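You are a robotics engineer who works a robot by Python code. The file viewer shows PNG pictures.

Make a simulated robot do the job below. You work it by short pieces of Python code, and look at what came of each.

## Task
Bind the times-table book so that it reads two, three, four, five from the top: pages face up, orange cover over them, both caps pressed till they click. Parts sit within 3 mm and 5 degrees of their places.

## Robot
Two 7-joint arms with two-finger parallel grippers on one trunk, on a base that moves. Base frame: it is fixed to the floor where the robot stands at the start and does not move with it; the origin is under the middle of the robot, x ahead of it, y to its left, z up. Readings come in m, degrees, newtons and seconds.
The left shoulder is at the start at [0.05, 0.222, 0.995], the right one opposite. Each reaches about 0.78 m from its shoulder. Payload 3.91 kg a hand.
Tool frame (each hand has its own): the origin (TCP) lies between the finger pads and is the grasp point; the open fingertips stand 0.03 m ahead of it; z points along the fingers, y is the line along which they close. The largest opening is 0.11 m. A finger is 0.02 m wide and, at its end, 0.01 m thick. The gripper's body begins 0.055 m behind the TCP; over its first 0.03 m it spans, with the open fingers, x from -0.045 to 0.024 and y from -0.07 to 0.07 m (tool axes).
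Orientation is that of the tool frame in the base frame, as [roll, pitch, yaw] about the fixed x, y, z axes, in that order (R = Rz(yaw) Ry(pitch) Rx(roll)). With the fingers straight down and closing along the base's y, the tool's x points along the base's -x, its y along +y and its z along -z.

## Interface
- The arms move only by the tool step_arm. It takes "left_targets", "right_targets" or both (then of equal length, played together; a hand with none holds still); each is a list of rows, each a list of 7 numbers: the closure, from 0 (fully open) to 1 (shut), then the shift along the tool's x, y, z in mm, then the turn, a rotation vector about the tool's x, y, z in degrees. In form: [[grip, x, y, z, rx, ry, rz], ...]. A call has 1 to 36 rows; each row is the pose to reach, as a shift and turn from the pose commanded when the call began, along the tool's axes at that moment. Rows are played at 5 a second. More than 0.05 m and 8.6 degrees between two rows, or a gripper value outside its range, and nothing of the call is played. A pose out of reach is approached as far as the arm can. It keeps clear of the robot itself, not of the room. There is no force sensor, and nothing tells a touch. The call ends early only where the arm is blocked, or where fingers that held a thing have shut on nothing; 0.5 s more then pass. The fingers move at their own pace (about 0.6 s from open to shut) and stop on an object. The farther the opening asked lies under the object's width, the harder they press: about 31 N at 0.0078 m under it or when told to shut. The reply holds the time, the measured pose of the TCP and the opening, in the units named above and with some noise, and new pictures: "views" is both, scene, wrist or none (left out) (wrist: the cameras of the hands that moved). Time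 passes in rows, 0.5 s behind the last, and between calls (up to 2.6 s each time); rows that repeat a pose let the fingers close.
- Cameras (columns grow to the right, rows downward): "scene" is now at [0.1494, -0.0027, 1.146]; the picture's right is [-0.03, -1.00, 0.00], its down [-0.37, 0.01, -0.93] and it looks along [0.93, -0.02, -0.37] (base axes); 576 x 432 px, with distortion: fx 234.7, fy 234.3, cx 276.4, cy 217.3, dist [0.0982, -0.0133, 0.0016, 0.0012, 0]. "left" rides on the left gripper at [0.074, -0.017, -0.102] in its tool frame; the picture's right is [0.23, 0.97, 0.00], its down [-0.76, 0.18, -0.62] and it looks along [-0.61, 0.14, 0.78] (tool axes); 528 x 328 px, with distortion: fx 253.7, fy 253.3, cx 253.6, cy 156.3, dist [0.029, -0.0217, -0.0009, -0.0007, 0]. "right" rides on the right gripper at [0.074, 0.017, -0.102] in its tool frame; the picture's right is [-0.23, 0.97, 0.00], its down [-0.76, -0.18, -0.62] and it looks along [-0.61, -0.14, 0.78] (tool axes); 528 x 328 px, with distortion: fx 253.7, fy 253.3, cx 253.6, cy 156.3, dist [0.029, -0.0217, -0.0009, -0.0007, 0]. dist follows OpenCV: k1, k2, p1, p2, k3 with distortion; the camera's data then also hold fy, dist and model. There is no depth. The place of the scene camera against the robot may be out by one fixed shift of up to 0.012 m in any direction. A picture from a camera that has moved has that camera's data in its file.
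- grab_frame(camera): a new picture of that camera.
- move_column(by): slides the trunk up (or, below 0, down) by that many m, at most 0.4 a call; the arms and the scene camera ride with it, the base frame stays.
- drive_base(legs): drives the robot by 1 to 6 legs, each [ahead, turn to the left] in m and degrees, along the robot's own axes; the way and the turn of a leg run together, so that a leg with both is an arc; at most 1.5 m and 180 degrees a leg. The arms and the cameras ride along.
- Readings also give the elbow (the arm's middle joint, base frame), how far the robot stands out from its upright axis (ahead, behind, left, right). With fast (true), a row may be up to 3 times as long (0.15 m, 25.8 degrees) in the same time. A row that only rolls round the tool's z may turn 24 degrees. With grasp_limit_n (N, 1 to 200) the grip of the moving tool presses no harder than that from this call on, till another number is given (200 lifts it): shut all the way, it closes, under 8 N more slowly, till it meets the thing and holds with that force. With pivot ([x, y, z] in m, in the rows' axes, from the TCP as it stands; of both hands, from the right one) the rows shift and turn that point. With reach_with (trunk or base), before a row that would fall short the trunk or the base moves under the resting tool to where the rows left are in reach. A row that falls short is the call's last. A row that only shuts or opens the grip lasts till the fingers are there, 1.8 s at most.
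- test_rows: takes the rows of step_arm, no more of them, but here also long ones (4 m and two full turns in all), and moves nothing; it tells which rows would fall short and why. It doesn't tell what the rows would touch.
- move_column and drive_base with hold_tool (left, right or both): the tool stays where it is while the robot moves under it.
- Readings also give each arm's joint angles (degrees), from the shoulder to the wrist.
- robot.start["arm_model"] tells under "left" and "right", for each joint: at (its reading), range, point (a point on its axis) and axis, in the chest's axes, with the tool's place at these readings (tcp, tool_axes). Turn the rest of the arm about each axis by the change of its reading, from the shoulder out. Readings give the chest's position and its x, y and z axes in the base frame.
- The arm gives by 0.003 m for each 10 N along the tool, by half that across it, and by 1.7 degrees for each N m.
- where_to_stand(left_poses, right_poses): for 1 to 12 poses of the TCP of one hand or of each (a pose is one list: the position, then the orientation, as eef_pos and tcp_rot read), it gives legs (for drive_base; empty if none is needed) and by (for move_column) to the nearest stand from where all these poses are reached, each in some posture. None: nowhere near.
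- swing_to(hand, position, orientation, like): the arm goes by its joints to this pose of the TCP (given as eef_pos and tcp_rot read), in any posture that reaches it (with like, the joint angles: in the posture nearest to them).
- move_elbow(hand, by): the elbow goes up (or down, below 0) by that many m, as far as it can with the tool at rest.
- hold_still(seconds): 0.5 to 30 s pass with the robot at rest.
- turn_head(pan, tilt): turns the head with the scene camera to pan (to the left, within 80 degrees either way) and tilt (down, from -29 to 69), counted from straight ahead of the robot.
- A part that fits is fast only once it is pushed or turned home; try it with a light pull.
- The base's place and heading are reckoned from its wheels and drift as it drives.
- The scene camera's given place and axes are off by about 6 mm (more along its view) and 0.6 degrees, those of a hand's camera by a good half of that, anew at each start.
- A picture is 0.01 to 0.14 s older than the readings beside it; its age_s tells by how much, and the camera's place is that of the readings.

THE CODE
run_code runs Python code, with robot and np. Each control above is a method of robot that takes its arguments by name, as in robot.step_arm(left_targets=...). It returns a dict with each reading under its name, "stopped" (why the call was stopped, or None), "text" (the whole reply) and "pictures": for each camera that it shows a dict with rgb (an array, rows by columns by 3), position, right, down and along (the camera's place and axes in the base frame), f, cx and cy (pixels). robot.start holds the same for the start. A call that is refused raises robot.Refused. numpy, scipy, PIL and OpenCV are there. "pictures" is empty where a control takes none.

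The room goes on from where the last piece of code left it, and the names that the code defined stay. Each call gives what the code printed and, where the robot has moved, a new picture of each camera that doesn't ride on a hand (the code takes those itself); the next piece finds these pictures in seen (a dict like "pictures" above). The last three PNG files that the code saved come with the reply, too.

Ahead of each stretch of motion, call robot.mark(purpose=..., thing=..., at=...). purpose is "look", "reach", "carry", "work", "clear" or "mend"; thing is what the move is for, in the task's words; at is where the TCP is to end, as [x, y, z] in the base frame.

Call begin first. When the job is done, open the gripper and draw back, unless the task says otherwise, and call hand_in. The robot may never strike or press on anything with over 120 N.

Request:
begin()

```text
The code runs in /workdir/runs/start0.
time_s: 0.0
left_eef_pos: [0.5338, 0.1638, 1.0381]
left_tcp_rot: [-179.9, 0.0, 179.9]
left_gripper_width: 0.1102
left_joint angles: [111.7, 19.9, -80.8, 53.6, 97.5, -115.2, 37.1]
left_elbow: [0.3151, 0.3061, 1.104]
right_eef_pos: [0.3539, -0.1963, 1.1115]
right_tcp_rot: [-180.0, 0.0, 179.9]
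right_gripper_width: 0.11
right_joint angles: [137.6, 42.1, -93.1, 93.2, -50.8, 115.2, -120.8]
right_elbow: [0.209, -0.4082, 1.1691]
trunk travel left (down, up): [-0.237, 0.246]
robot x, y, heading: [0.0016, -0.0008, 0.1]
stands out: [0.582, 0.293, 0.372, 0.471]
chest position: [0.0007, -0.0009, 0.9939]
chest axes: [[1.0, 0.0, 0.0], [0.0, 1.0, 0.0], [0.0, 0.0, 1.0]]
head pan, tilt: [-1.4, 21.9]
at 0 s; pictures: scene
```

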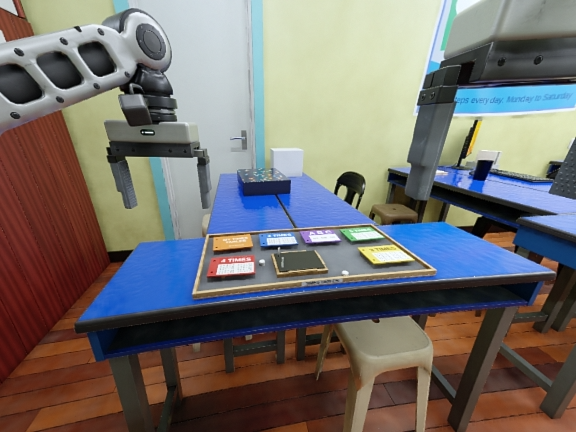

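```python
import cv2, json
from PIL import Image
print(robot.start.keys())
print(robot.start['text'] if 'text' in robot.start else '')
print(json.dumps(robot.start['arm_model'],default=str))
def save(p,name,box=None,s=1):
    im=Image.fromarray(np.array(p['rgb']).astype(np.uint8))
    if box: im=im.crop(box)
    if s!=1: im=im.resize((int(im.width*s),int(im.height*s)),Image.BICUBIC)
    im.save(name)
r=robot.grab_frame(camera='scene'); S0=r['pictures']['scene']
print({k:v for k,v in S0.items() if k!='rgb'})
save(S0,'s.png',(180,210,450,310),5)
for c in ['left','right']:
    r=robot.grab_frame(camera=c); p=r['pictures'][c]
    print({k:v for k,v in p.items() if k!='rgb'})
    save(p,c+'.png',s=2)
```

```text
dict_keys(['stopped', 'text', 'time_s', 'left_eef_pos', 'left_tcp_rot', 'left_gripper_width', 'left_joint angles', 'left_elbow', 'right_eef_pos', 'right_tcp_rot', 'right_gripper_width', 'right_joint angles', 'right_elbow', 'trunk travel left (down, up)', 'robot x, y, heading', 'stands out', 'chest position', 'chest axes', 'head pan, tilt', 'pictures', 'arm_model'])
time_s: 0.0
left_eef_pos: [0.5338, 0.1638, 1.0381]
left_tcp_rot: [-179.9, 0.0, 179.9]
left_gripper_width: 0.1102
left_joint angles: [111.7, 19.9, -80.8, 53.6, 97.5, -115.2, 37.1]
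left_elbow: [0.3151, 0.3061, 1.104]
right_eef_pos: [0.3539, -0.1963, 1.1115]
right_tcp_rot: [-180.0, 0.0, 179.9]
right_gripper_width: 0.11
right_joint angles: [137.6, 42.1, -93.1, 93.2, -50.8, 115.2, -120.8]
right_elbow: [0.209, -0.4082, 1.1691]
trunk travel left (down, up): [-0.237, 0.246]
robot x, y, heading: [0.0016, -0.0008, 0.1]
stands out: [0.582, 0.293, 0.372, 0.471]
chest position: [0.0007, -0.0009, 0.9939]
chest axes: [[1.0, 0.0, 0.0], [0.0, 1.0, 0.0], [0.0, 0.0, 1.0]]
head pan, tilt: [-1.4, 21.9]
{"left": {"at": [111.66, 19.86, -80.81, 53.62, 97.51, -115.17, 37.14], "range": [[-66.0, 170.0], [-23.0, 147.0], [-147.0, 147.0], [2.0, 144.0], [-164.0, 164.0], [-115.0, 115.0], [-172.0, 172.0]], "point": [[0.05, 0.1578, 0.0], [0.05, 0.2222, 0.0], [0.128, 0.2526, 0.031], [0.3152, 0.3048, 0.1088], [0.3928, 0.271, 0.1503], [0.5342, 0.1641, 0.2336], [0.5342, 0.1641, 0.1786]], "axis": [[0.0, -1.0, 0.0], [-0.3692, 0.0, 0.9294], [-0.8741, -0.3398, -0.3472], [0.4149, -0.1502, -0.8974], [-0.722, 0.5459, -0.4251], [-0.6032, -0.7976, 0.0003], [0.0003, 0.0002, 1.0]], "slides": [false, false, false, false, false, false, false], "tcp": [0.5341, 0.164, 0.0436], "tool_axes": [[-1.0, -0.0007, 0.0003], [-0.0007, 1.0, -0.0002], [-0.0003, -0.0002, -1.0]]}, "right": {"at": [137.56, 42.14, -93.15, 93.24, -50.78, 115.16, -120.83], "range": [[-66.0, 170.0], [-23.0, 147.0], [-147.0, 147.0], [2.0, 144.0], [-164.0, 164.0], [-115.0, 115.0], [-172.0, 172.0]], "point": [[0.05, -0.1578, 0.0], [0.05, -0.2222, 0.0], [0.0947, -0.2821, 0.0489], [0.2088, -0.4071, 0.172], [0.262, -0.3481, 0.2227], [0.3528, -0.1959, 0.306], [0.3528, -0.1959, 0.251]], "axis": [[0.0, -1.0, 0.0], [0.738, 0.0, -0.6748], [0.5004, -0.671, 0.5472], [-0.712, 0.0407, 0.701], [0.4635, 0.7771, 0.4257], [-0.8588, 0.5123, -0.0001], [0.0004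, 0.0005, -1.0]], "slides": [false, false, false, false, false, false, false], "tcp": [0.3529, -0.1958, 0.116], "tool_axes": [[-1.0, -0.0002, -0.0004], [-0.0002, 1.0, 0.0005], [0.0004, 0.0005, -1.0]]}}
{'position': array([ 0.1494, -0.0027,  1.146 ]), 'right': array([-0.025 , -0.9997,  0.    ]), 'down': array([-0.3728,  0.0093, -0.9279]), 'along': array([ 0.9276, -0.0232, -0.3729]), 'f': 234.7, 'cx': 276.4, 'cy': 217.3, 'fy': 234.3, 'dist': array([ 0.0982, -0.0133,  0.0016,  0.0012,  0.    ]), 'model': 'radial', 'age_s': 0.029}
{'position': array([0.4602, 0.147 , 1.1397]), 'right': array([-2.283e-01,  9.736e-01, -4.000e-04]), 'down': array([0.7608, 0.1786, 0.624 ]), 'along': array([ 0.6076,  0.1422, -0.7815]), 'f': 253.7, 'cx': 253.6, 'cy': 156.3, 'fy': 253.3, 'dist': array([ 0.029 , -0.0217, -0.0009, -0.0007,  0.    ]), 'model': 'radial', 'age_s': 0.037}
{'position': array([ 0.2795, -0.1795,  1.2141]), 'right': array([0.226 , 0.9742, 0.0016]), 'down': array([ 0.7612, -0.1776,  0.6237]), 'along': array([ 0.6078, -0.1397, -0.7817]), 'f': 253.7, 'cx': 253.6, 'cy': 156.3, 'fy': 253.3, 'dist': array([ 0.029 , -0.0217, -0.0009, -0.0007,  0.    ]), 'model': 'radial', 'age_s': 0.026}
at 0 s; pictures: s.png, left.png, right.png
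```

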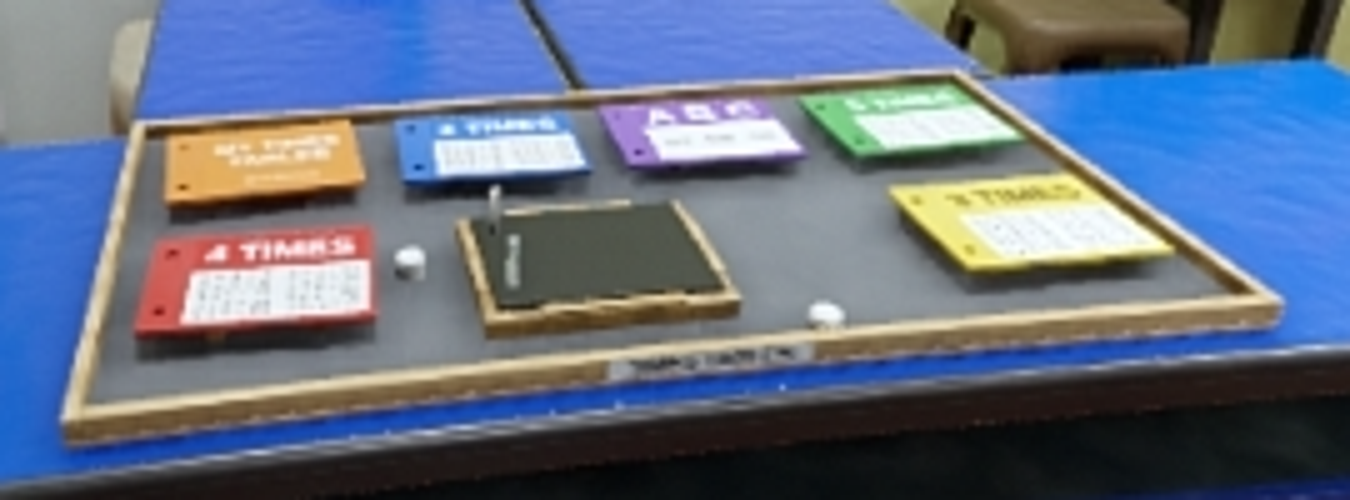

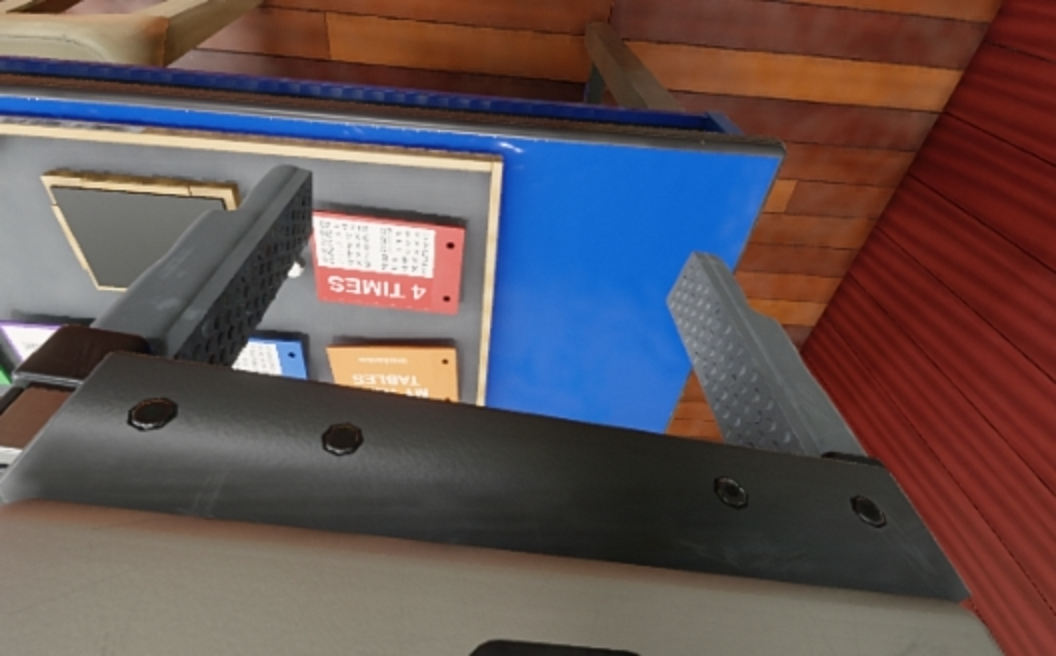

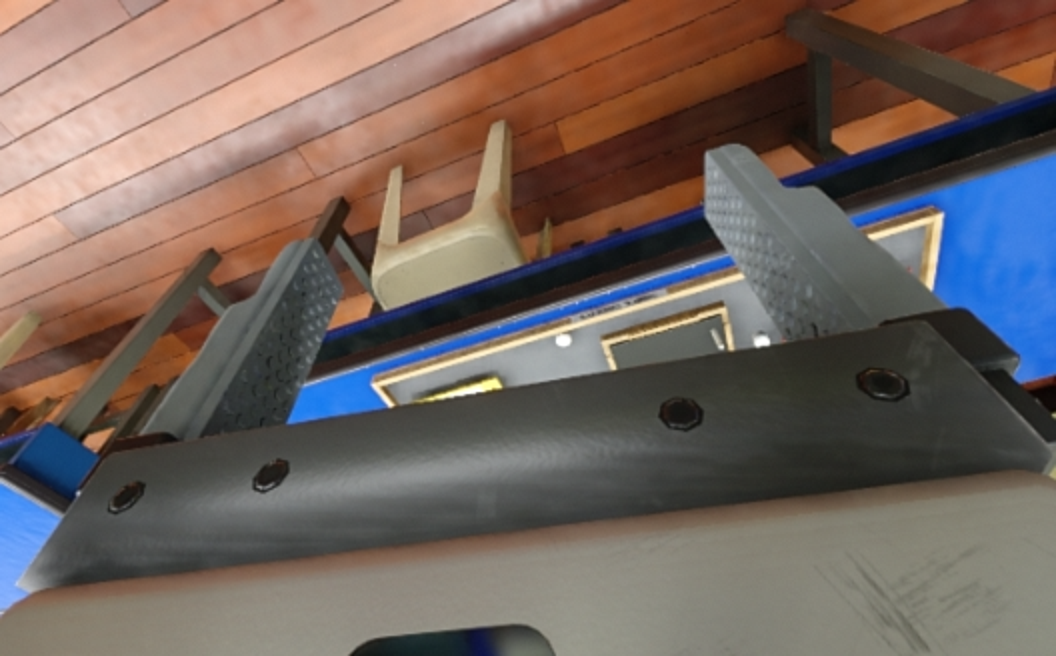

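```python
from scipy.spatial.transform import Rotation as Rot
np.set_printoptions(precision=4,suppress=True,linewidth=150)
def KD(p): return np.array([[p['f'],0,p['cx']],[0,p.get('fy',p['f']),p['cy']],[0,0,1.]]),np.array(p.get('dist',np.zeros(5)),float)
def RC(p):
    M=np.array([p['right'],p['down'],p['along']],float).T
    U,_,Vt=np.linalg.svd(M); return U@Vt
def ray(p,uv):
    K,D=KD(p); n=cv2.undistortPointsIter(np.array(uv,float).reshape(-1,1,2),K,D,None,None,(3,50,1e-9)).reshape(-1,2)
    d=np.c_[n,np.ones(len(n))]@RC(p).T
    return d/np.linalg.norm(d,axis=1)[:,None]
def onz(p,uv,z):
    d=ray(p,uv); o=np.array(p['position']); return o+d*((z-o[2])/d[:,2])[:,None]
def proj(p,X):
    K,D=KD(p); Xc=(np.array(X,float).reshape(-1,3)-p['position'])@RC(p)
    return cv2.projectPoints(Xc,np.zeros(3),np.zeros(3),K,D)[0].reshape(-1,2)
def tri(obs):
    A=np.zeros((3,3));b=np.zeros(3)
    for p,uv in obs:
        d=ray(p,uv)[0];M=np.eye(3)-np.outer(d,d);A+=M;b+=M@p['position']
    X=np.linalg.solve(A,b)
    return X,[np.round(proj(p,X)[0]-uv,1) for p,uv in obs]
def grab(c,n=1):
    ps=[robot.grab_frame(camera=c)['pictures'][c] for _ in range(n)]
    p=dict(ps[0]); p['rgb']=np.mean([q['rgb'] for q in ps],0)
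    for k in ['position','right','down','along']: p[k]=np.mean([q[k] for q in ps],0)
    return p
L0=grab('left',4);R0=grab('right',4);S0=grab('scene',4)
def cs(u,v,x0=180,y0=210,s=5): return [x0+(u+.5)/s-.5,y0+(v+.5)/s-.5]
def c2(u,v): return cs(u,v,0,0,2)
print('tray FL',tri([(S0,cs(64,420)),(L0,c2(502,156)),(R0,c2(943,212))]))
print('red hole near',tri([(S0,cs(161,312)),(L0,c2(450,245))]))
print('red hole far',tri([(S0,cs(173,254)),(L0,c2(446,298))]))
print('orange hole',tri([(S0,cs(183,187)),(L0,c2(445,361))]))
print('cap1',tri([(S0,cs(410,258)),(L0,c2(296,269)),(R0,c2(762,341))]))
print('cap2',tri([(S0,cs(826,314)),(R0,c2(563,341))]))
```

```text
tray FL (array([0.5994, 0.1766, 0.775 ]), [array([1.3, 1.1]), array([ 0.9, -0.6]), array([1.7, 1.4])])
red hole near (array([0.6795, 0.152 , 0.7806]), [array([ 0.8, -0.4]), array([ 1.2, -0.4])])
red hole far (array([0.7319, 0.1572, 0.783 ]), [array([ 0.7, -0.4]), array([ 1.2, -0.5])])
orange hole (array([0.8065, 0.1677, 0.7846]), [array([ 0.6, -0.3]), array([ 0.9, -0.4])])
cap1 (array([0.7415, 0.0243, 0.7674]), [array([0.5, 0.7]), array([ 0.5, -1. ]), array([0.9, 1.6])])
cap2 (array([ 0.6886, -0.2041,  0.7637]), [array([0.7, 0.7]), array([0.8, 0.7])])
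at 0 s; pictures: none, as the robot has not moved
```

```python
z=0.782
pts={'red':[(134,331),(377,314),(372,225),(156,236)],'orange':[(165,203),(366,181),(351,119),(166,126)],
'blue':[(402,180),(592,170),(565,111),(394,120)],'abc':[(631,166),(807,153),(763,97),(598,106)],
'green':[(856,154),(1025,139),(963,87),(798,97)],'yellow':[(966,270),(1174,250),(1077,172),(887,186)],
'base':[(486,318),(740,297),(677,199),(456,218)]}
for k,v in pts.items():
    X=onz(S0,[cs(*a) for a in v],z); print(k,X.mean(0),np.linalg.norm(X-np.roll(X,1,0),axis=1),np.degrees(np.arctan2(*(X[0]-X[1]+X[3]-X[2])[[1,0]])))
print(onz(S0,[cs(*a) for a in [(64,420),(1283,303),(960,69),(134,124)]],0.775))
print(onz(S0,[(75,323),(558,273),(448,223),(137,242)],0.76))
print('stool feet',onz(S0,[(316,377),(372,350)],0))
save(S0,'s.png',s=2.5)
for poses in [dict(left_poses=[[0.85,-0.33,0.8,180,0,180],[0.72,-0.07,0.8,180,0,180],[0.84,0.1,0.8,180,0,180]]),dict(right_poses=[[0.92,-0.38,0.8,180,0,180],[0.72,-0.07,0.8,180,0,180],[0.84,0.1,0.8,180,0,180]])]:
    print(robot.where_to_stand(**poses)['text'])
```

```text
red [0.71   0.1063 0.782 ] [0.0918 0.1229 0.0896 0.1249] 94.04016745720415
orange [0.8507 0.1265 0.782 ] [0.11   0.1232 0.0925 0.1279] 97.0310467848565
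blue [ 0.8631 -0.0236  0.782 ] [0.0883 0.1232 0.0897 0.123 ] 95.18512129032959
abc [ 0.8825 -0.1707  0.782 ] [0.0928 0.1202 0.0891 0.1235] 96.99777020066851
green [ 0.898  -0.3208  0.782 ] [0.0912 0.1206 0.0855 0.1266] 98.53760794211206
yellow [ 0.7633 -0.3385  0.782 ] [0.0945 0.1241 0.0911 0.126 ] 98.88633831998304
base [ 0.7243 -0.0771  0.782 ] [0.1021 0.137  0.1054 0.1381] 97.6602225928226
[[ 0.6033  0.1806  0.775 ]
 [ 0.6879 -0.4379  0.775 ]
 [ 0.9993 -0.3974  0.775 ]
 [ 0.9152  0.2277  0.775 ]]
[[ 0.5498  0.3934  0.76  ]
 [ 0.7042 -0.7507  0.76  ]
 [ 1.0334 -0.7094  0.76  ]
 [ 0.8962  0.455   0.76  ]]
stool feet [[ 0.9467 -0.2115  0.    ]
 [ 1.0861 -0.5363  0.    ]]
legs: [[0.0, -45.0], [0.4243, 0.0], [0.0, 15.0]]
by: 0.0
legs: [[0.375, 0.0], [0.0, 15.0]]
by: 0.0
at 0 s; pictures: scene, s.png
```

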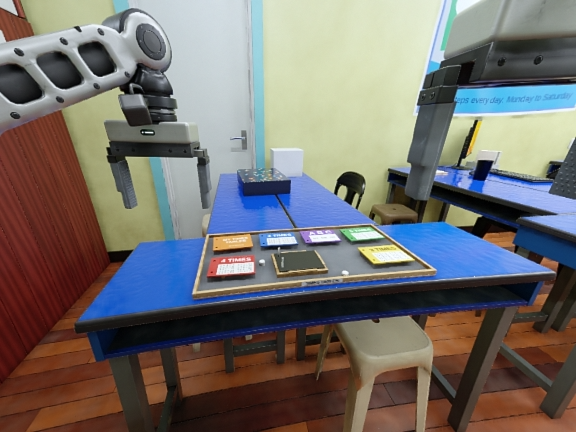

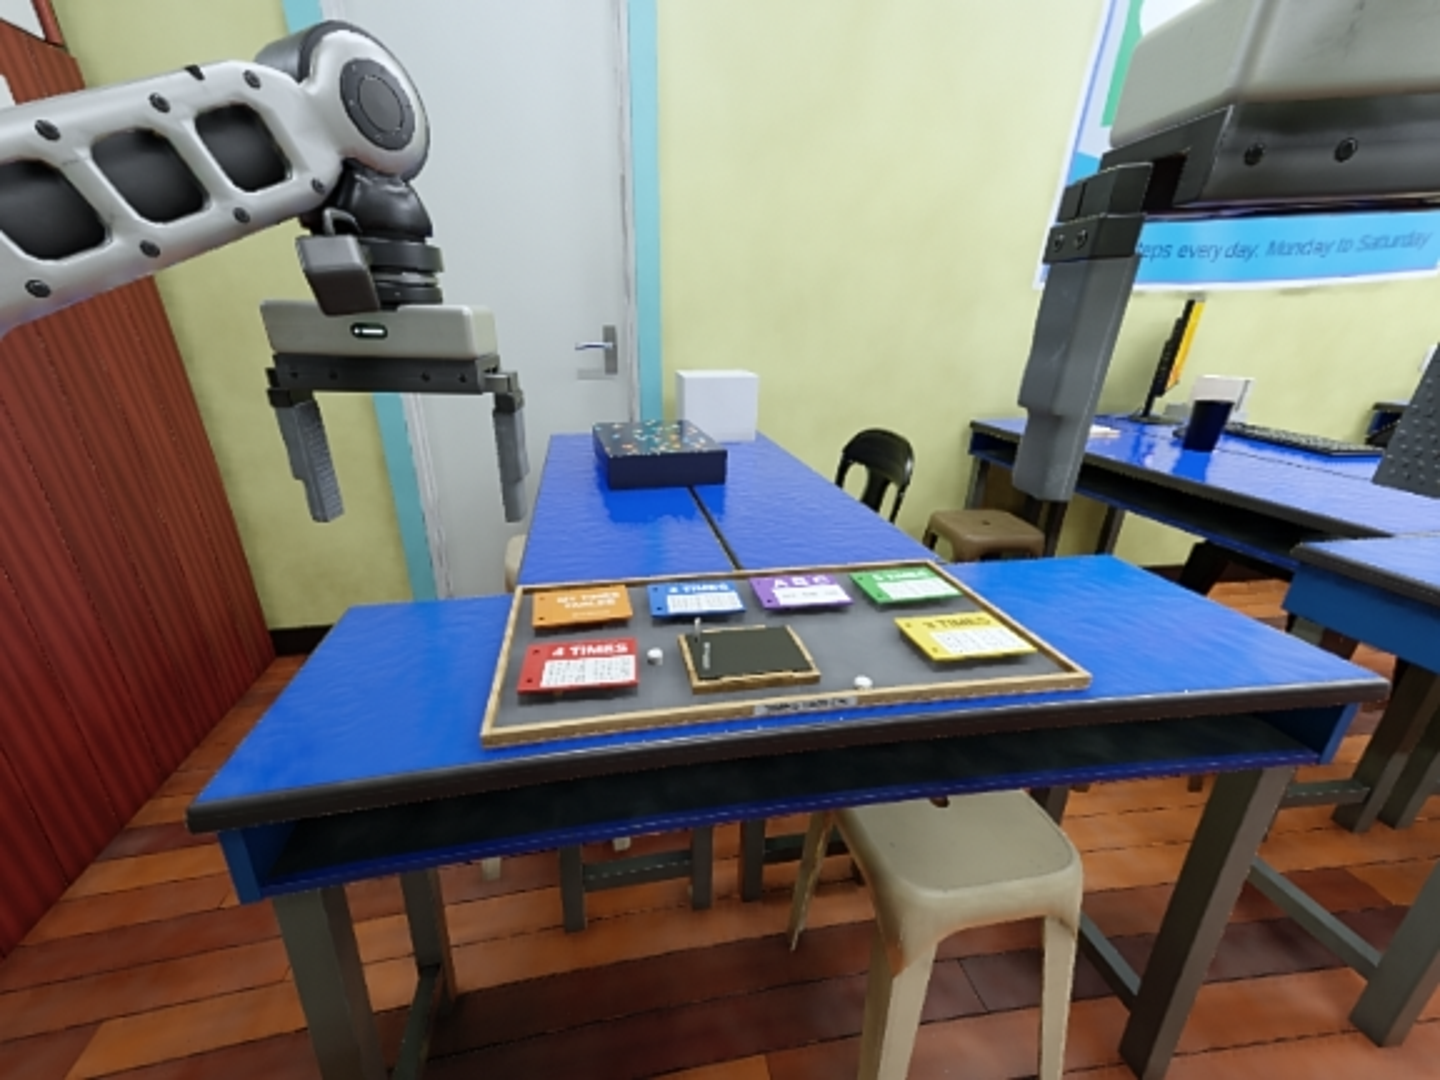

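```python
robot.mark(purpose='look',thing='tray and the floor before the desk',at=[0.534,0.164,1.038])
r=robot.turn_head(pan=-5,tilt=48)
print(r['text'])
S1=grab('scene',4); save(S1,'s.png',s=2.5)
```

```text
time_s: 1.3
left_eef_pos: [0.5338, 0.1639, 1.0381]
left_tcp_rot: [-179.9, 0.0, 179.9]
left_gripper_width: 0.1102
left_joint angles: [111.7, 19.9, -80.8, 53.6, 97.5, -115.2, 37.1]
left_elbow: [0.3151, 0.3061, 1.104]
right_eef_pos: [0.3539, -0.1963, 1.1116]
right_tcp_rot: [-180.0, 0.0, 179.9]
right_gripper_width: 0.11
right_joint angles: [137.6, 42.1, -93.1, 93.2, -50.8, 115.2, -120.8]
right_elbow: [0.209, -0.4082, 1.1691]
trunk travel left (down, up): [-0.237, 0.246]
robot x, y, heading: [0.0016, -0.0008, 0.1]
stands out: [0.582, 0.293, 0.372, 0.471]
chest position: [0.0007, -0.0009, 0.9939]
chest axes: [[1.0, 0.0, 0.0], [0.0, 1.0, 0.0], [0.0, 0.0, 1.0]]
head pan, tilt: [-5.0, 47.9]
at 1 s; pictures: scene, s.png
```

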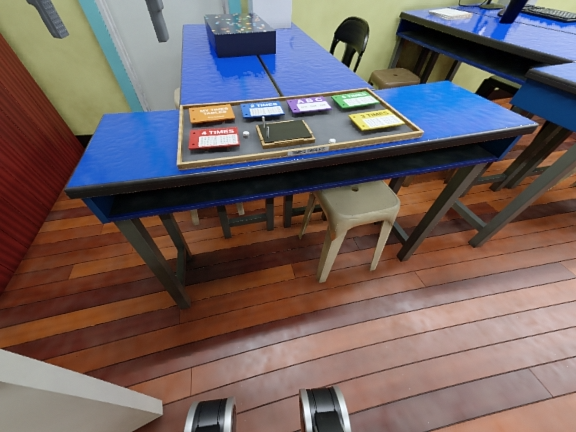

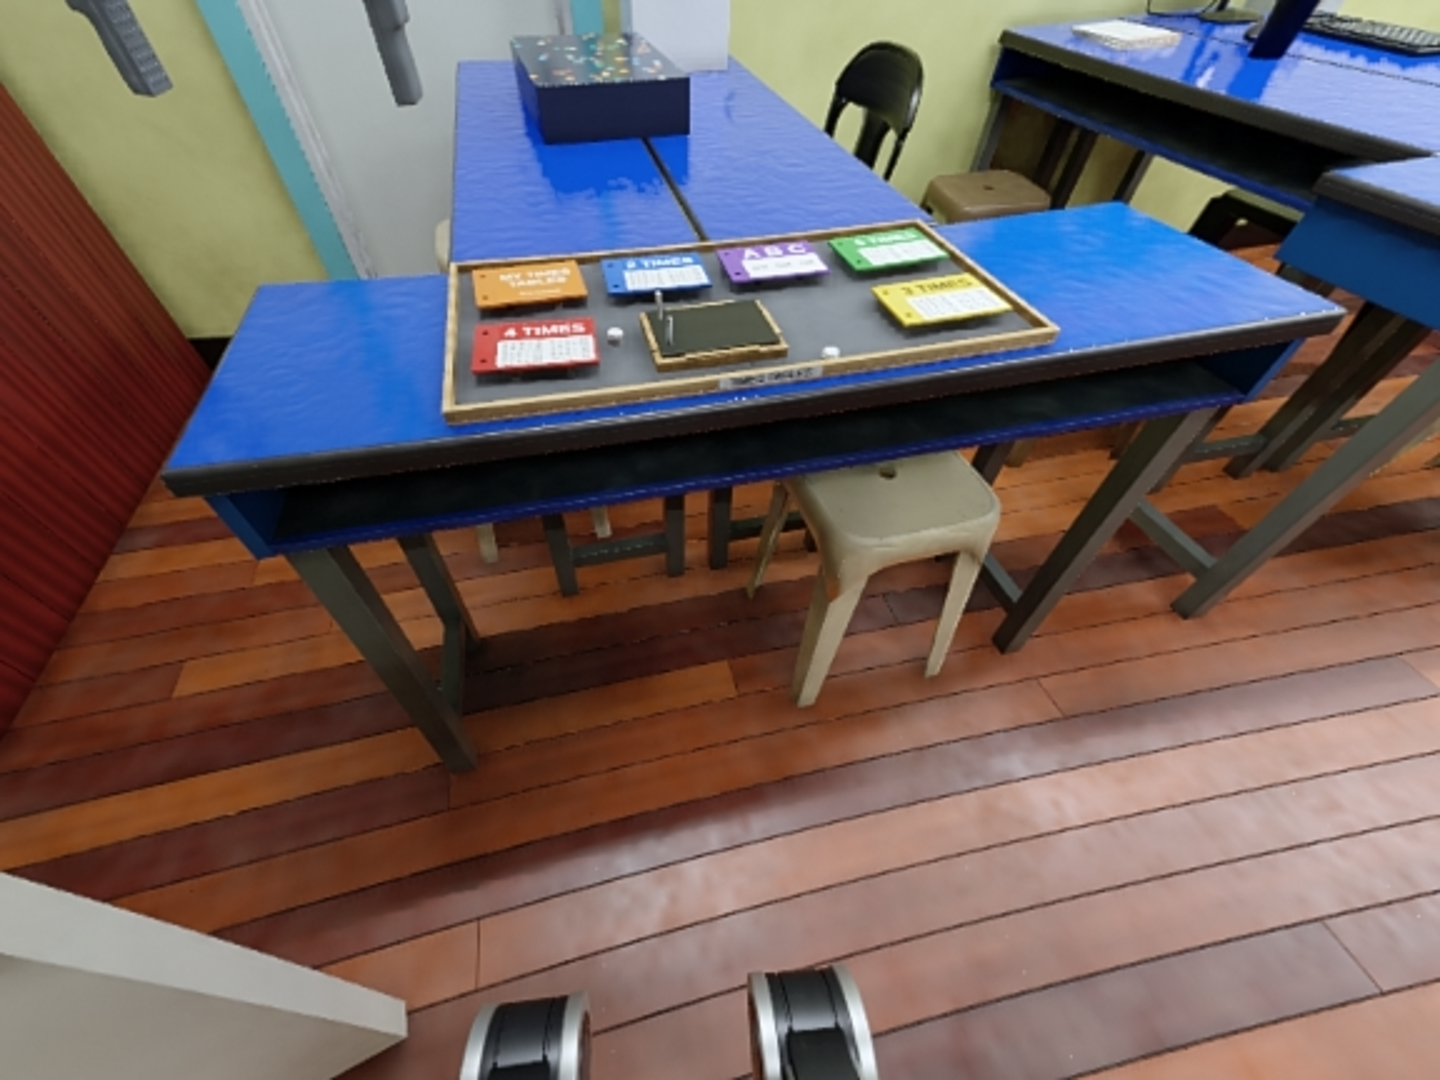

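```python
c25=lambda u,v: cs(u,v,0,0,2.5)
print(S1['position'])
print('stool feet',onz(S1,[c25(803,706),c25(932,676),c25(752,596)],0))
print('desk legs',onz(S1,[c25(462,770),c25(1006,652)],0))
print('white thing',onz(S1,[c25(406,1038)],0),onz(S1,[c25(406,1000)],0.1),onz(S1,[c25(406,1000)],0.7))
for z in [0.1,0.2,0.3,0.5]: print('wheel',z,onz(S1,[c25(530,1000),c25(800,968)],z))
print('seat',onz(S1,[c25(845,550),c25(995,520)],0.45))
```

```text
[ 0.1305 -0.0079  1.0997]
stool feet [[ 0.6639 -0.2778  0.    ]
 [ 0.7104 -0.5553  0.    ]
 [ 0.9435 -0.22    0.    ]]
desk legs [[ 0.5985  0.375   0.    ]
 [ 0.7554 -0.7277  0.    ]]
white thing [[0.2401 0.3784 0.    ]] [[0.267  0.3532 0.1   ]] [[0.1851 0.1365 0.7   ]]
wheel 0.1 [[ 0.2484  0.1943  0.1   ]
 [ 0.2484 -0.1643  0.1   ]]
wheel 0.2 [[ 0.2366  0.1741  0.2   ]
 [ 0.2366 -0.1486  0.2   ]]
wheel 0.3 [[ 0.2248  0.1538  0.3   ]
 [ 0.2248 -0.133   0.3   ]]
wheel 0.5 [[ 0.2012  0.1134  0.5   ]
 [ 0.2012 -0.1017  0.5   ]]
seat [[ 0.683  -0.2818  0.45  ]
 [ 0.7236 -0.5189  0.45  ]]
at 1 s; pictures: none, as the robot has not moved
```

```python
robot.mark(purpose='look',thing='floor at the left of the base',at=[0.534,0.164,1.038])
r=robot.turn_head(pan=60,tilt=69)
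S2=grab('scene',2); save(S2,'s.png',s=2)
```

```text
at 3 s; pictures: scene, s.png
```

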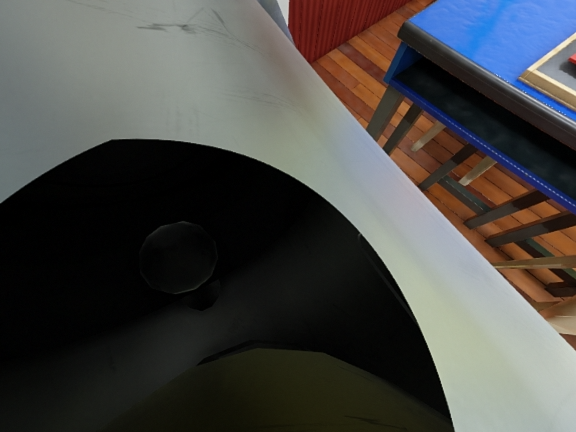

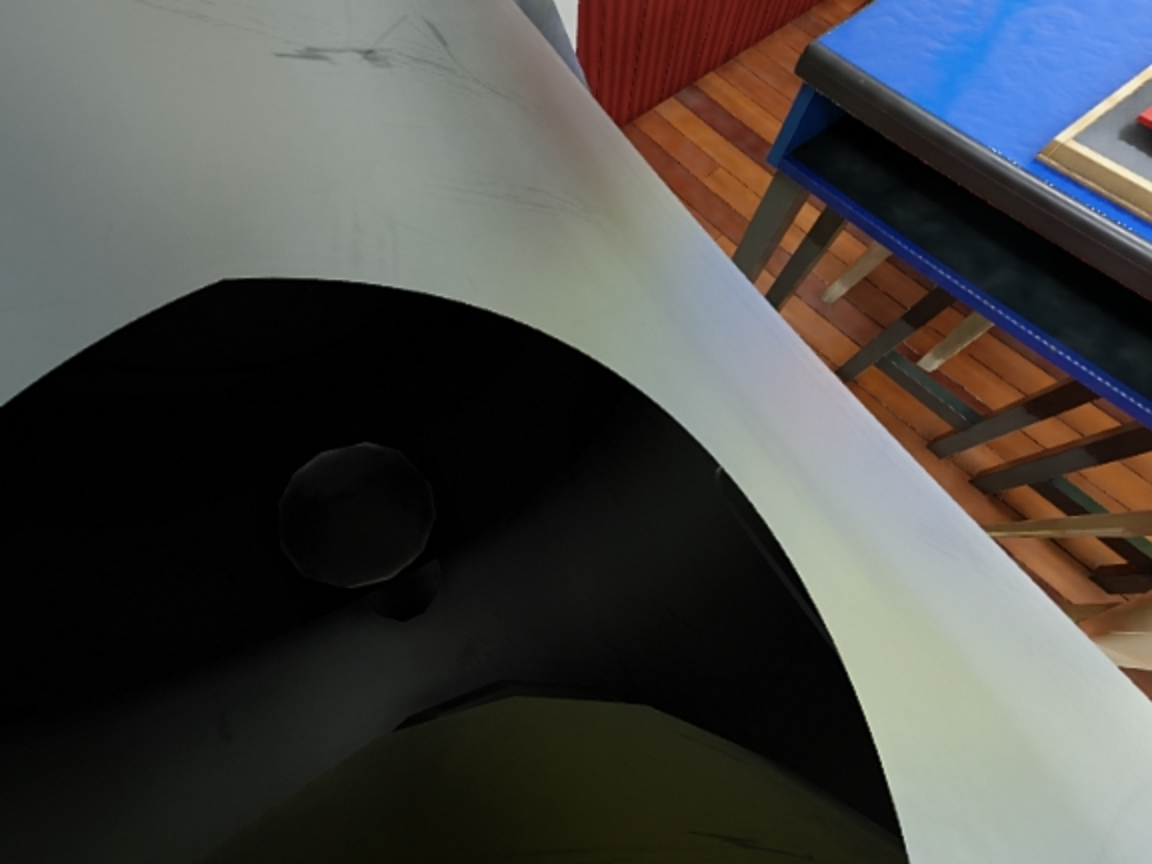

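```python
from scipy.optimize import least_squares
def legs_end(legs):
    x=y=h=0
    for d,t in legs:
        t=np.radians(t); c=d*np.sinc(t/2/np.pi); x+=c*np.cos(h+t/2); y+=c*np.sin(h+t/2); h+=t
    return np.array([x,y,np.degrees(h)])
s=least_squares(lambda q:legs_end([[q[0],q[1]],[q[0],7.7-q[1]]])[:2]-[0.285,-0.125],[0.17,-45]).x
legs=[[float(s[0]),float(s[1])],[float(s[0]),float(7.7-s[1])]];print(legs)
robot.mark(purpose='reach',thing='pages of the times-table book',at=[0.66,-0.27,1.11])
robot.turn_head(pan=0,tilt=42)
r=robot.drive_base(legs=legs);print(r['text'])
S1=grab('scene',6); save(S1,'s.png',(90,110,470,330),4)
```

```text
[[0.1618732712106982, -51.19312946222135], [0.1618732712106982, 58.89312946222135]]
time_s: 10.4
left_eef_pos: [0.7913, 0.1083, 1.0377]
left_tcp_rot: [180.0, 0.0, -171.9]
left_gripper_width: 0.1102
left_joint angles: [111.6, 19.9, -80.7, 53.7, 97.4, -115.2, 37.2]
left_elbow: [0.555, 0.2182, 1.1054]
right_eef_pos: [0.6614, -0.2733, 1.111]
right_tcp_rot: [179.9, 0.0, -172.0]
right_gripper_width: 0.11
right_joint angles: [137.4, 42.2, -93.0, 93.3, -50.8, 115.2, -120.8]
right_elbow: [0.5471, -0.5044, 1.1646]
trunk travel left (down, up): [-0.237, 0.246]
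robot x, y, heading: [0.2866, -0.1293, 7.9]
stands out: [0.582, 0.293, 0.372, 0.471]
chest position: [0.2851, -0.1288, 0.9949]
chest axes: [[0.9902, 0.1394, 0.0], [-0.1394, 0.9902, 0.0001], [0.0001, -0.0001, 1.0]]
head pan, tilt: [-0.1, 42.1]
at 10 s; pictures: scene, s.png
```

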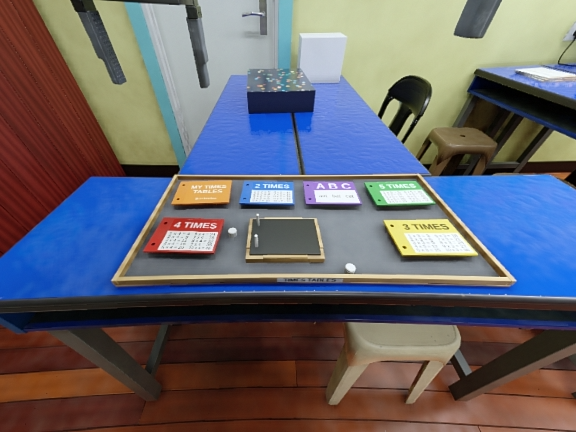

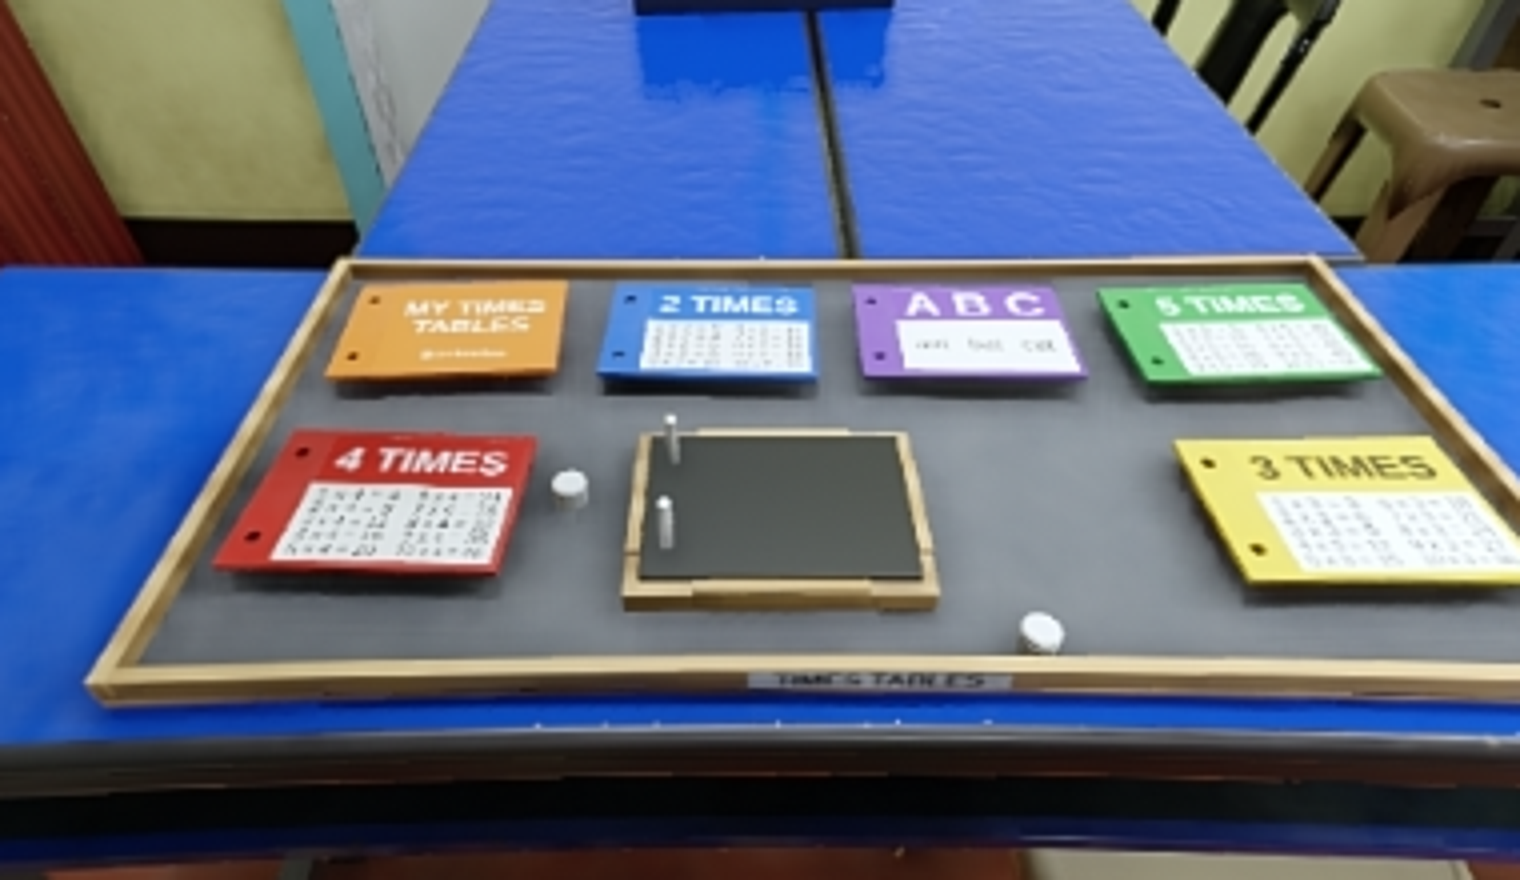

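```python
L1=grab('left',6);R1=grab('right',6)
save(L1,'left.png',s=2.5);save(R1,'right.png',s=2.5)
save(S1,'s.png',(215,195,375,290),9)
r=robot.grab_frame(camera='left');print(r.keys()); print(r['text'])
```

```text
dict_keys(['stopped', 'text', 'taken', 'pictures'])
taken
at 10 s; pictures: left.png, right.png, s.png
```

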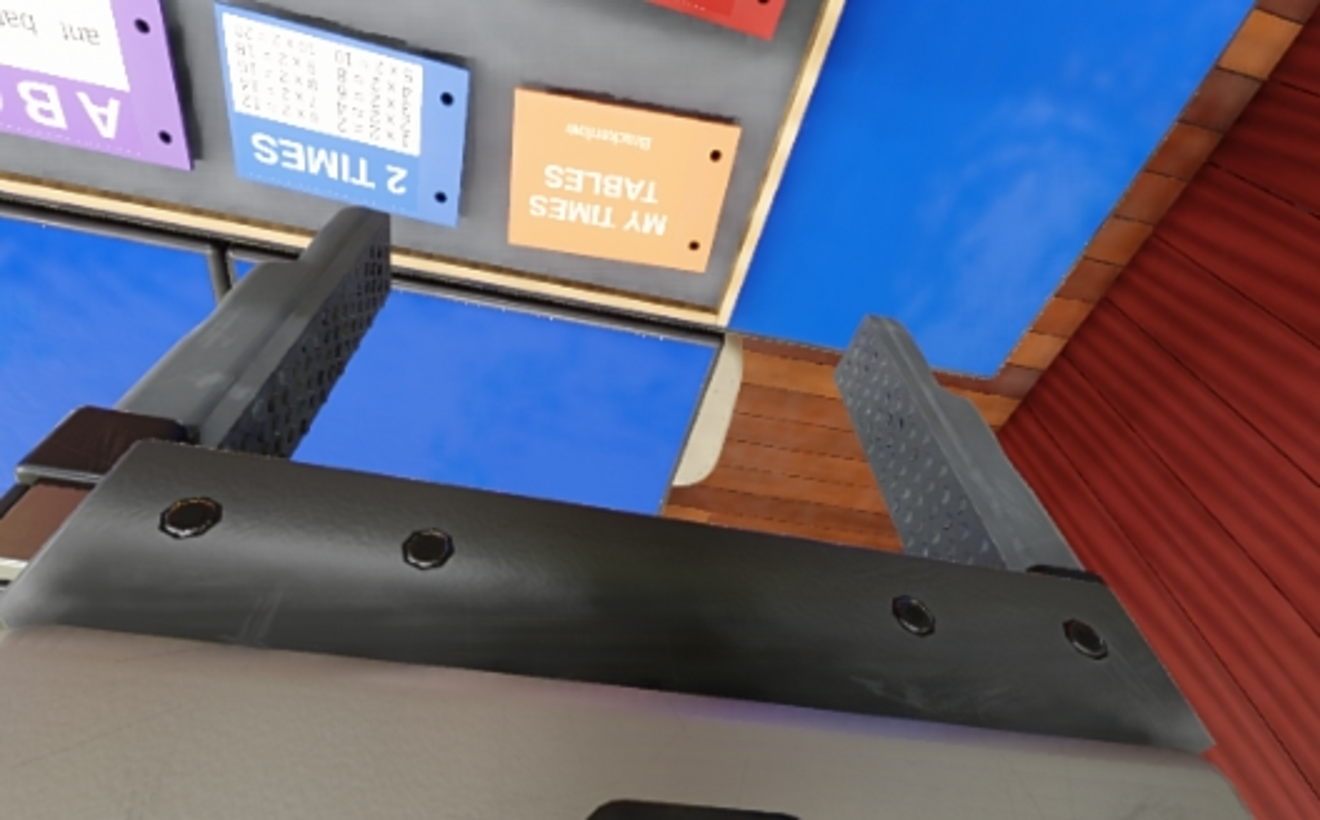

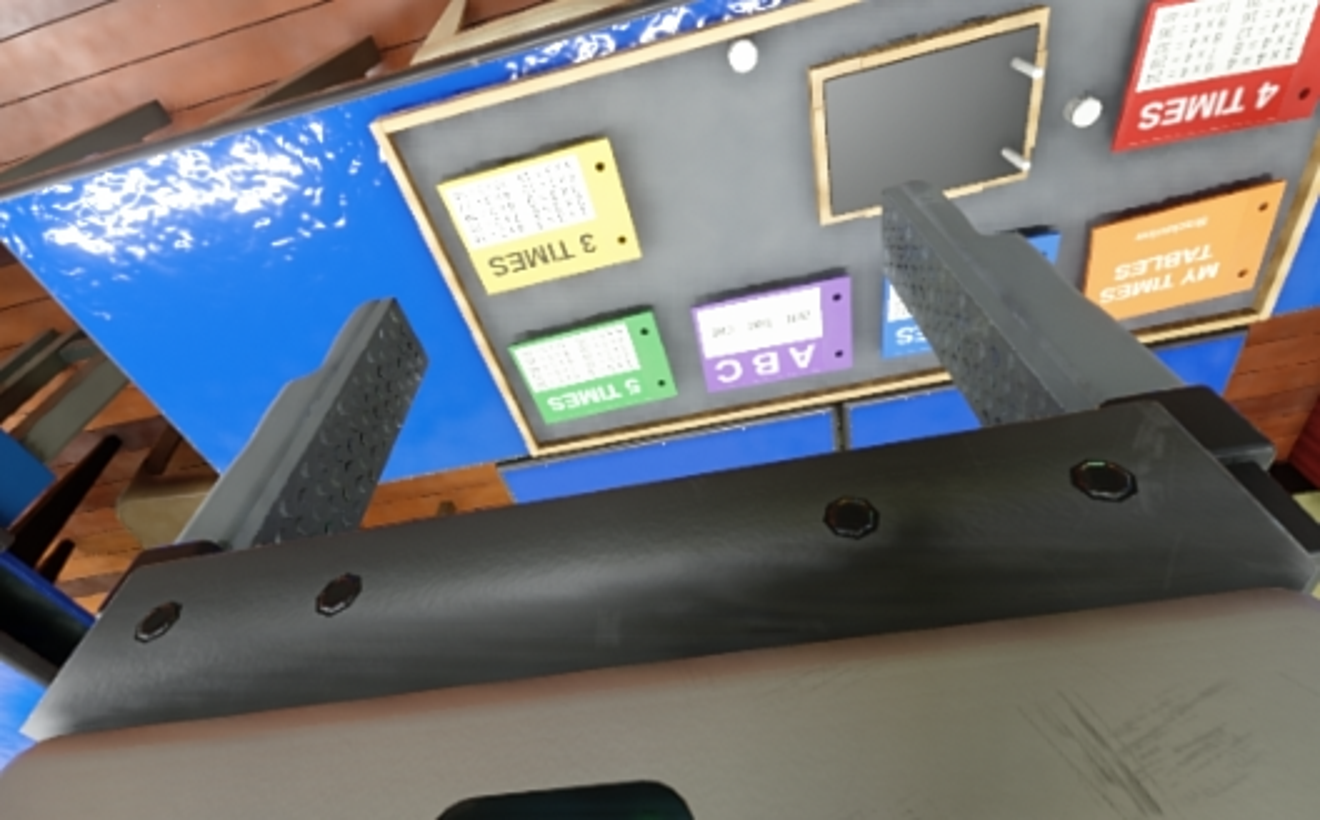

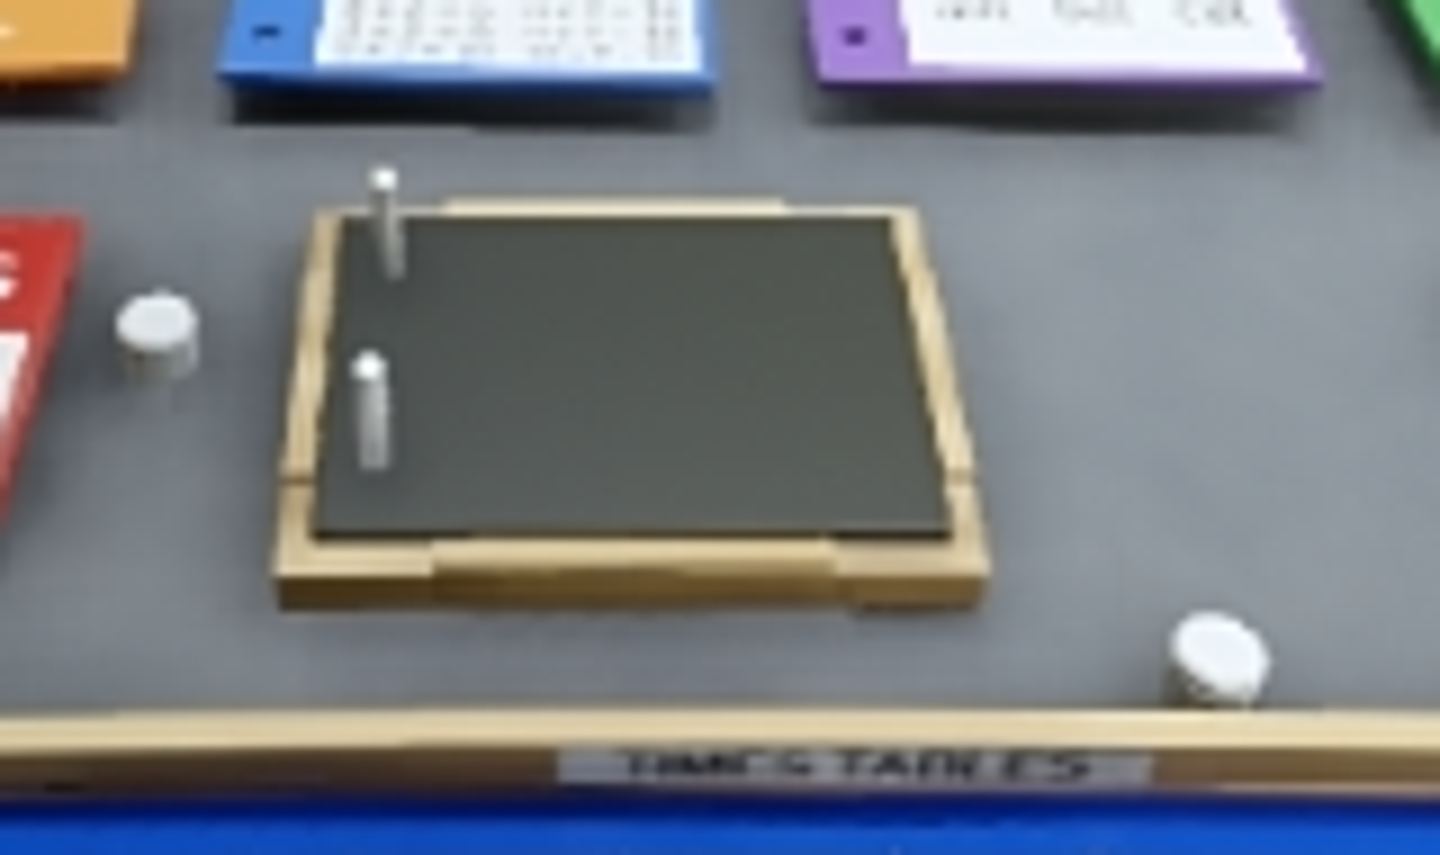

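```python
def blob(p,uv,r=4,dark=True):
    g=np.array(p['rgb'],float).max(2) if dark else -np.array(p['rgb'],float).min(2)
    u,v=uv
    for _ in range(3):
        yy,xx=np.mgrid[0:g.shape[0],0:g.shape[1]]
        d=np.hypot(xx-u,yy-v); m=d<=r
        bg=np.median(g[(d>r)&(d<r+1.5)]); w=np.clip(bg-g,0,None)*m; w=np.clip(w-0.25*w.max(),0,None)
        u,v=(w*xx).sum()/w.sum(),(w*yy).sum()/w.sum()
    return [u,v]
c4=lambda u,v: cs(u,v,90,110,4); c9=lambda u,v: cs(u,v,215,195,9)
S1['cam']='scene';L1['cam']='left';R1['cam']='right'
O={}
def add(n,p,uv): O.setdefault(n,[]).append((p,np.array(uv,float)))
for n,uv in dict(oN=(352,356),oF=(374,300),bN=(618,354),bF=(630,299),aN=(880,356),aF=(870,301),gN=(1157,361),gF=(1123,304),rN=(252,536),rF=(302,453),yN=(1257,548),yF=(1208,463)).items(): add(n,S1,blob(S1,c4(*uv),3))
for n,uv in dict(oN=(715,155),oF=(693,245),bN=(447,99),bF=(440,197),aN=(142,26),aF=(165,137)).items(): add(n,L1,blob(L1,c25(*uv),4.5))
for n,uv in dict(oN=(1263,206),oF=(1243,273),aN=(836,297),aF=(838,354),gN=(644,331),gF=(661,383),rF=(1304,94),yN=(599,167),yF=(621,240)).items(): add(n,R1,blob(R1,c25(*uv),3.5))
add('tipN',S1,c9(369,364));add('tipF',S1,c9(384,177));add('footN',S1,c9(375,462));add('footF',S1,c9(393,272))
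add('tipN',R1,c25(1038,73));add('tipF',R1,c25(1026,166));add('footN',R1,c25(1015,63));add('footF',R1,c25(1006,153))
add('cap1',S1,c9(157,320));add('cap2',S1,c9(1219,653));add('cap1',R1,c25(1087,112));add('cap2',R1,c25(743,56))
add('bkNR',S1,c9(951,530));add('bkFR',S1,c9(890,217));add('bkNL',S1,c9(311,531));add('bkNR',R1,c25(823,80));add('bkFR',R1,c25(832,215));add('bkNL',R1,c25(1039,25))
for n,o in O.items():
    if len(o)>1: print(n,*tri(o))
```

```text
oN [0.8118 0.1664 0.7777] [array([1.6, 1.5]), array([ 1.7, -2.3]), array([1.7, 3.1])]
oF [0.8662 0.1777 0.7778] [array([1.5, 1.5]), array([ 1.3, -1.9]), array([1.9, 2.9])]
bN [0.8385 0.0217 0.7807] [array([ 0.8, -0.4]), array([ 1.6, -0.4])]
bF [0.8932 0.0278 0.7812] [array([ 0.6, -0.3]), array([ 1.1, -0.3])]
aN [ 0.8599 -0.1285  0.7745] [array([1.2, 1. ]), array([ 1.3, -2.5]), array([1.3, 2.7])]
aF [ 0.9152 -0.1209  0.7746] [array([1. , 0.8]), array([ 1.3, -2.2]), array([1.2, 2.4])]
gN [ 0.8731 -0.2819  0.7765] [array([1.4, 1. ]), array([1.5, 1. ])]
gF [ 0.9262 -0.2713  0.7779] [array([1.3, 1. ]), array([1.4, 0.9])]
rF [0.7284 0.1503 0.7836] [array([2.1, 1.7]), array([3.6, 1. ])]
yN [ 0.7371 -0.3013  0.7755] [array([2. , 1.3]), array([1.8, 1.3])]
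yF [ 0.7916 -0.2919  0.776 ] [array([1.7, 1.2]), array([1.7, 1.1])]
tipN [ 0.6963 -0.0375  0.8081] [array([1.8, 1.8]), array([2.9, 1.3])]
tipF [ 0.7508 -0.0292  0.8084] [array([1.5, 1.5]), array([2.5, 1.2])]
footN [ 0.6972 -0.0368  0.7782] [array([1.7, 1.7]), array([2.7, 1.3])]
footF [ 0.7519 -0.029   0.7796] [array([1.3, 1.2]), array([2., 1.])]
cap1 [0.7312 0.0185 0.7776] [array([1.7, 1.7]), array([2.9, 1.2])]
cap2 [ 0.6792 -0.2036  0.7717] [array([2. , 1.7]), array([2.2, 1.6])]
bkNR [ 0.6966 -0.1535  0.7772] [array([2.1, 1.8]), array([2.5, 1.6])]
bkFR [ 0.7858 -0.1392  0.7789] [array([1.6, 1.4]), array([2.1, 1.3])]
bkNL [ 0.6773 -0.0283  0.7788] [array([1.9, 1.8]), array([2.9, 1.4])]
at 10 s; pictures: none, as the robot has not moved
```

```python
from scipy.spatial.transform import Slerp
from scipy.interpolate import PchipInterpolator
last={'left_eef_pos':[0.7913,0.1083,1.0377],'left_tcp_rot':[180,0,-171.9],'right_eef_pos':[0.6614,-0.2733,1.111],'right_tcp_rot':[179.9,0,-172.0]}
G={'left':0.,'right':0.}
def pose(h): return np.array(last[h+'_eef_pos'],float),Rot.from_euler('xyz',last[h+'_tcp_rot'],degrees=True)
def down(yaw): return Rot.from_euler('xyz',[180,0,yaw],degrees=True)
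def plan(h,wps,Rg=None,grip=None,step=0.035,n=None,start=None,rfrac=1.0):
    p0,R0_=start or pose(h); Rg=R0_ if Rg is None else Rg
    P=np.vstack([p0,np.array(wps,float).reshape(-1,3)])
    s=np.r_[0,np.cumsum(np.linalg.norm(np.diff(P,axis=0),axis=1)+1e-9)]
    f=PchipInterpolator(s/s[-1],P); rv=(R0_.inv()*Rg).as_rotvec(degrees=True)
    n=n or max(1,int(np.ceil(max(s[-1]/step,np.linalg.norm(rv)/8.0/rfrac)*1.27)))
    t=np.arange(1,n+1)/n; e=0.5*t+0.5*(3*t**2-2*t**3)
    g1=G[h] if grip is None else grip
    return [[float(G[h]+(g1-G[h])*min(1,2*a))]+[float(x) for x in R0_.inv().apply(f(a)-p0)*1000]+[float(x) for x in rv*min(1,a/rfrac)] for a in e]
def play(quiet=False,**kw):
    global last
    r=robot.step_arm(**kw); last=r
    for h in G:
        if h+'_targets' in kw:
            G[h]=kw[h+'_targets'][-1][0]
            if not quiet: print(h,r[h+'_eef_pos'],r[h+'_tcp_rot'],r[h+'_gripper_width'],r[h+'_joint angles'],'chest',r['chest position'],'stopped:',r['stopped'])
    return r
def go(h,wps,Rg=None,grip=None,step=0.035,n=None,**kw):
    return play(**{h+'_targets':plan(h,wps,Rg,grip,step,n)},**kw)
def rel(h,p,R):
    p0,R0_=pose(h); return [0.]+list(map(float,R0_.inv().apply(np.array(p)-p0)*1000))+list(map(float,(R0_.inv()*R).as_rotvec(degrees=True)))
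Rd=down(98)
print(robot.test_rows(right_targets=[rel('right',p,Rd) for p in [[0.905,-0.315,0.9],[0.905,-0.315,0.8],[0.905,-0.315,0.87],[0.728,-0.07,0.87],[0.728,-0.07,0.81],[0.728,-0.07,0.87],[0.77,-0.335,0.80]]])['text'])
print(robot.test_rows(left_targets=[rel('left',p,Rd) for p in [[0.705,0.11,0.9],[0.705,0.11,0.8],[0.728,-0.07,0.87],[0.728,-0.07,0.81],[0.87,-0.01,0.87],[0.87,-0.01,0.8],[0.845,0.135,0.80]]])['text'])
```

```text
every row is in reach
every row is in reach
at 10 s; pictures: scene
```

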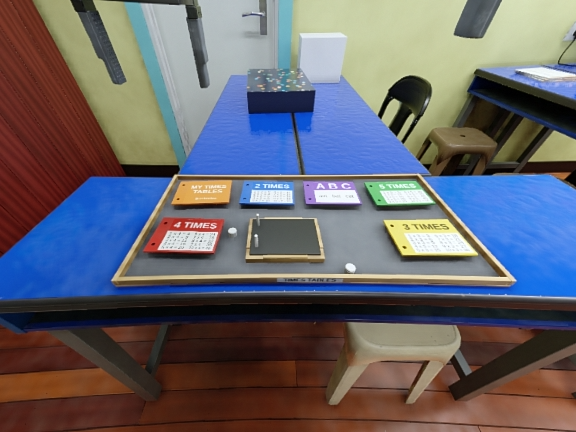

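```python
def shot(h,n=5):
    p=grab(h,n); p['cam']=h
    if h!='scene': p['tcp'],p['R']=pose(h); p['w']=last.get(h+'_gripper_width')
    return p
robot.mark(purpose='reach',thing='five times page',at=[0.906,-0.314,0.805])
go('right',[[0.83,-0.29,0.97]],down(122),grip=0.02,step=0.04)
R2=shot('right')
go('right',[[0.904,-0.312,0.865]],down(100),grip=0.02,step=0.04)
R3=shot('right')
save(R2,'a.png',s=2.5);save(R3,'b.png',s=2.5)
```

```text
right [0.8308, -0.2888, 0.9702] [-179.9, -0.1, 122.1] 0.11 [125.8, 33.5, -119.0, 72.1, -59.9, 92.6, -82.5] chest [0.2859, -0.1288, 0.9939] stopped: None
right [0.9049, -0.3137, 0.8644] [179.8, 0.1, 100.1] 0.11 [110.7, 27.3, -124.2, 53.1, -60.8, 82.7, -73.6] chest [0.2858, -0.1289, 0.9943] stopped: None
at 14 s; pictures: scene, a.png, b.png
```

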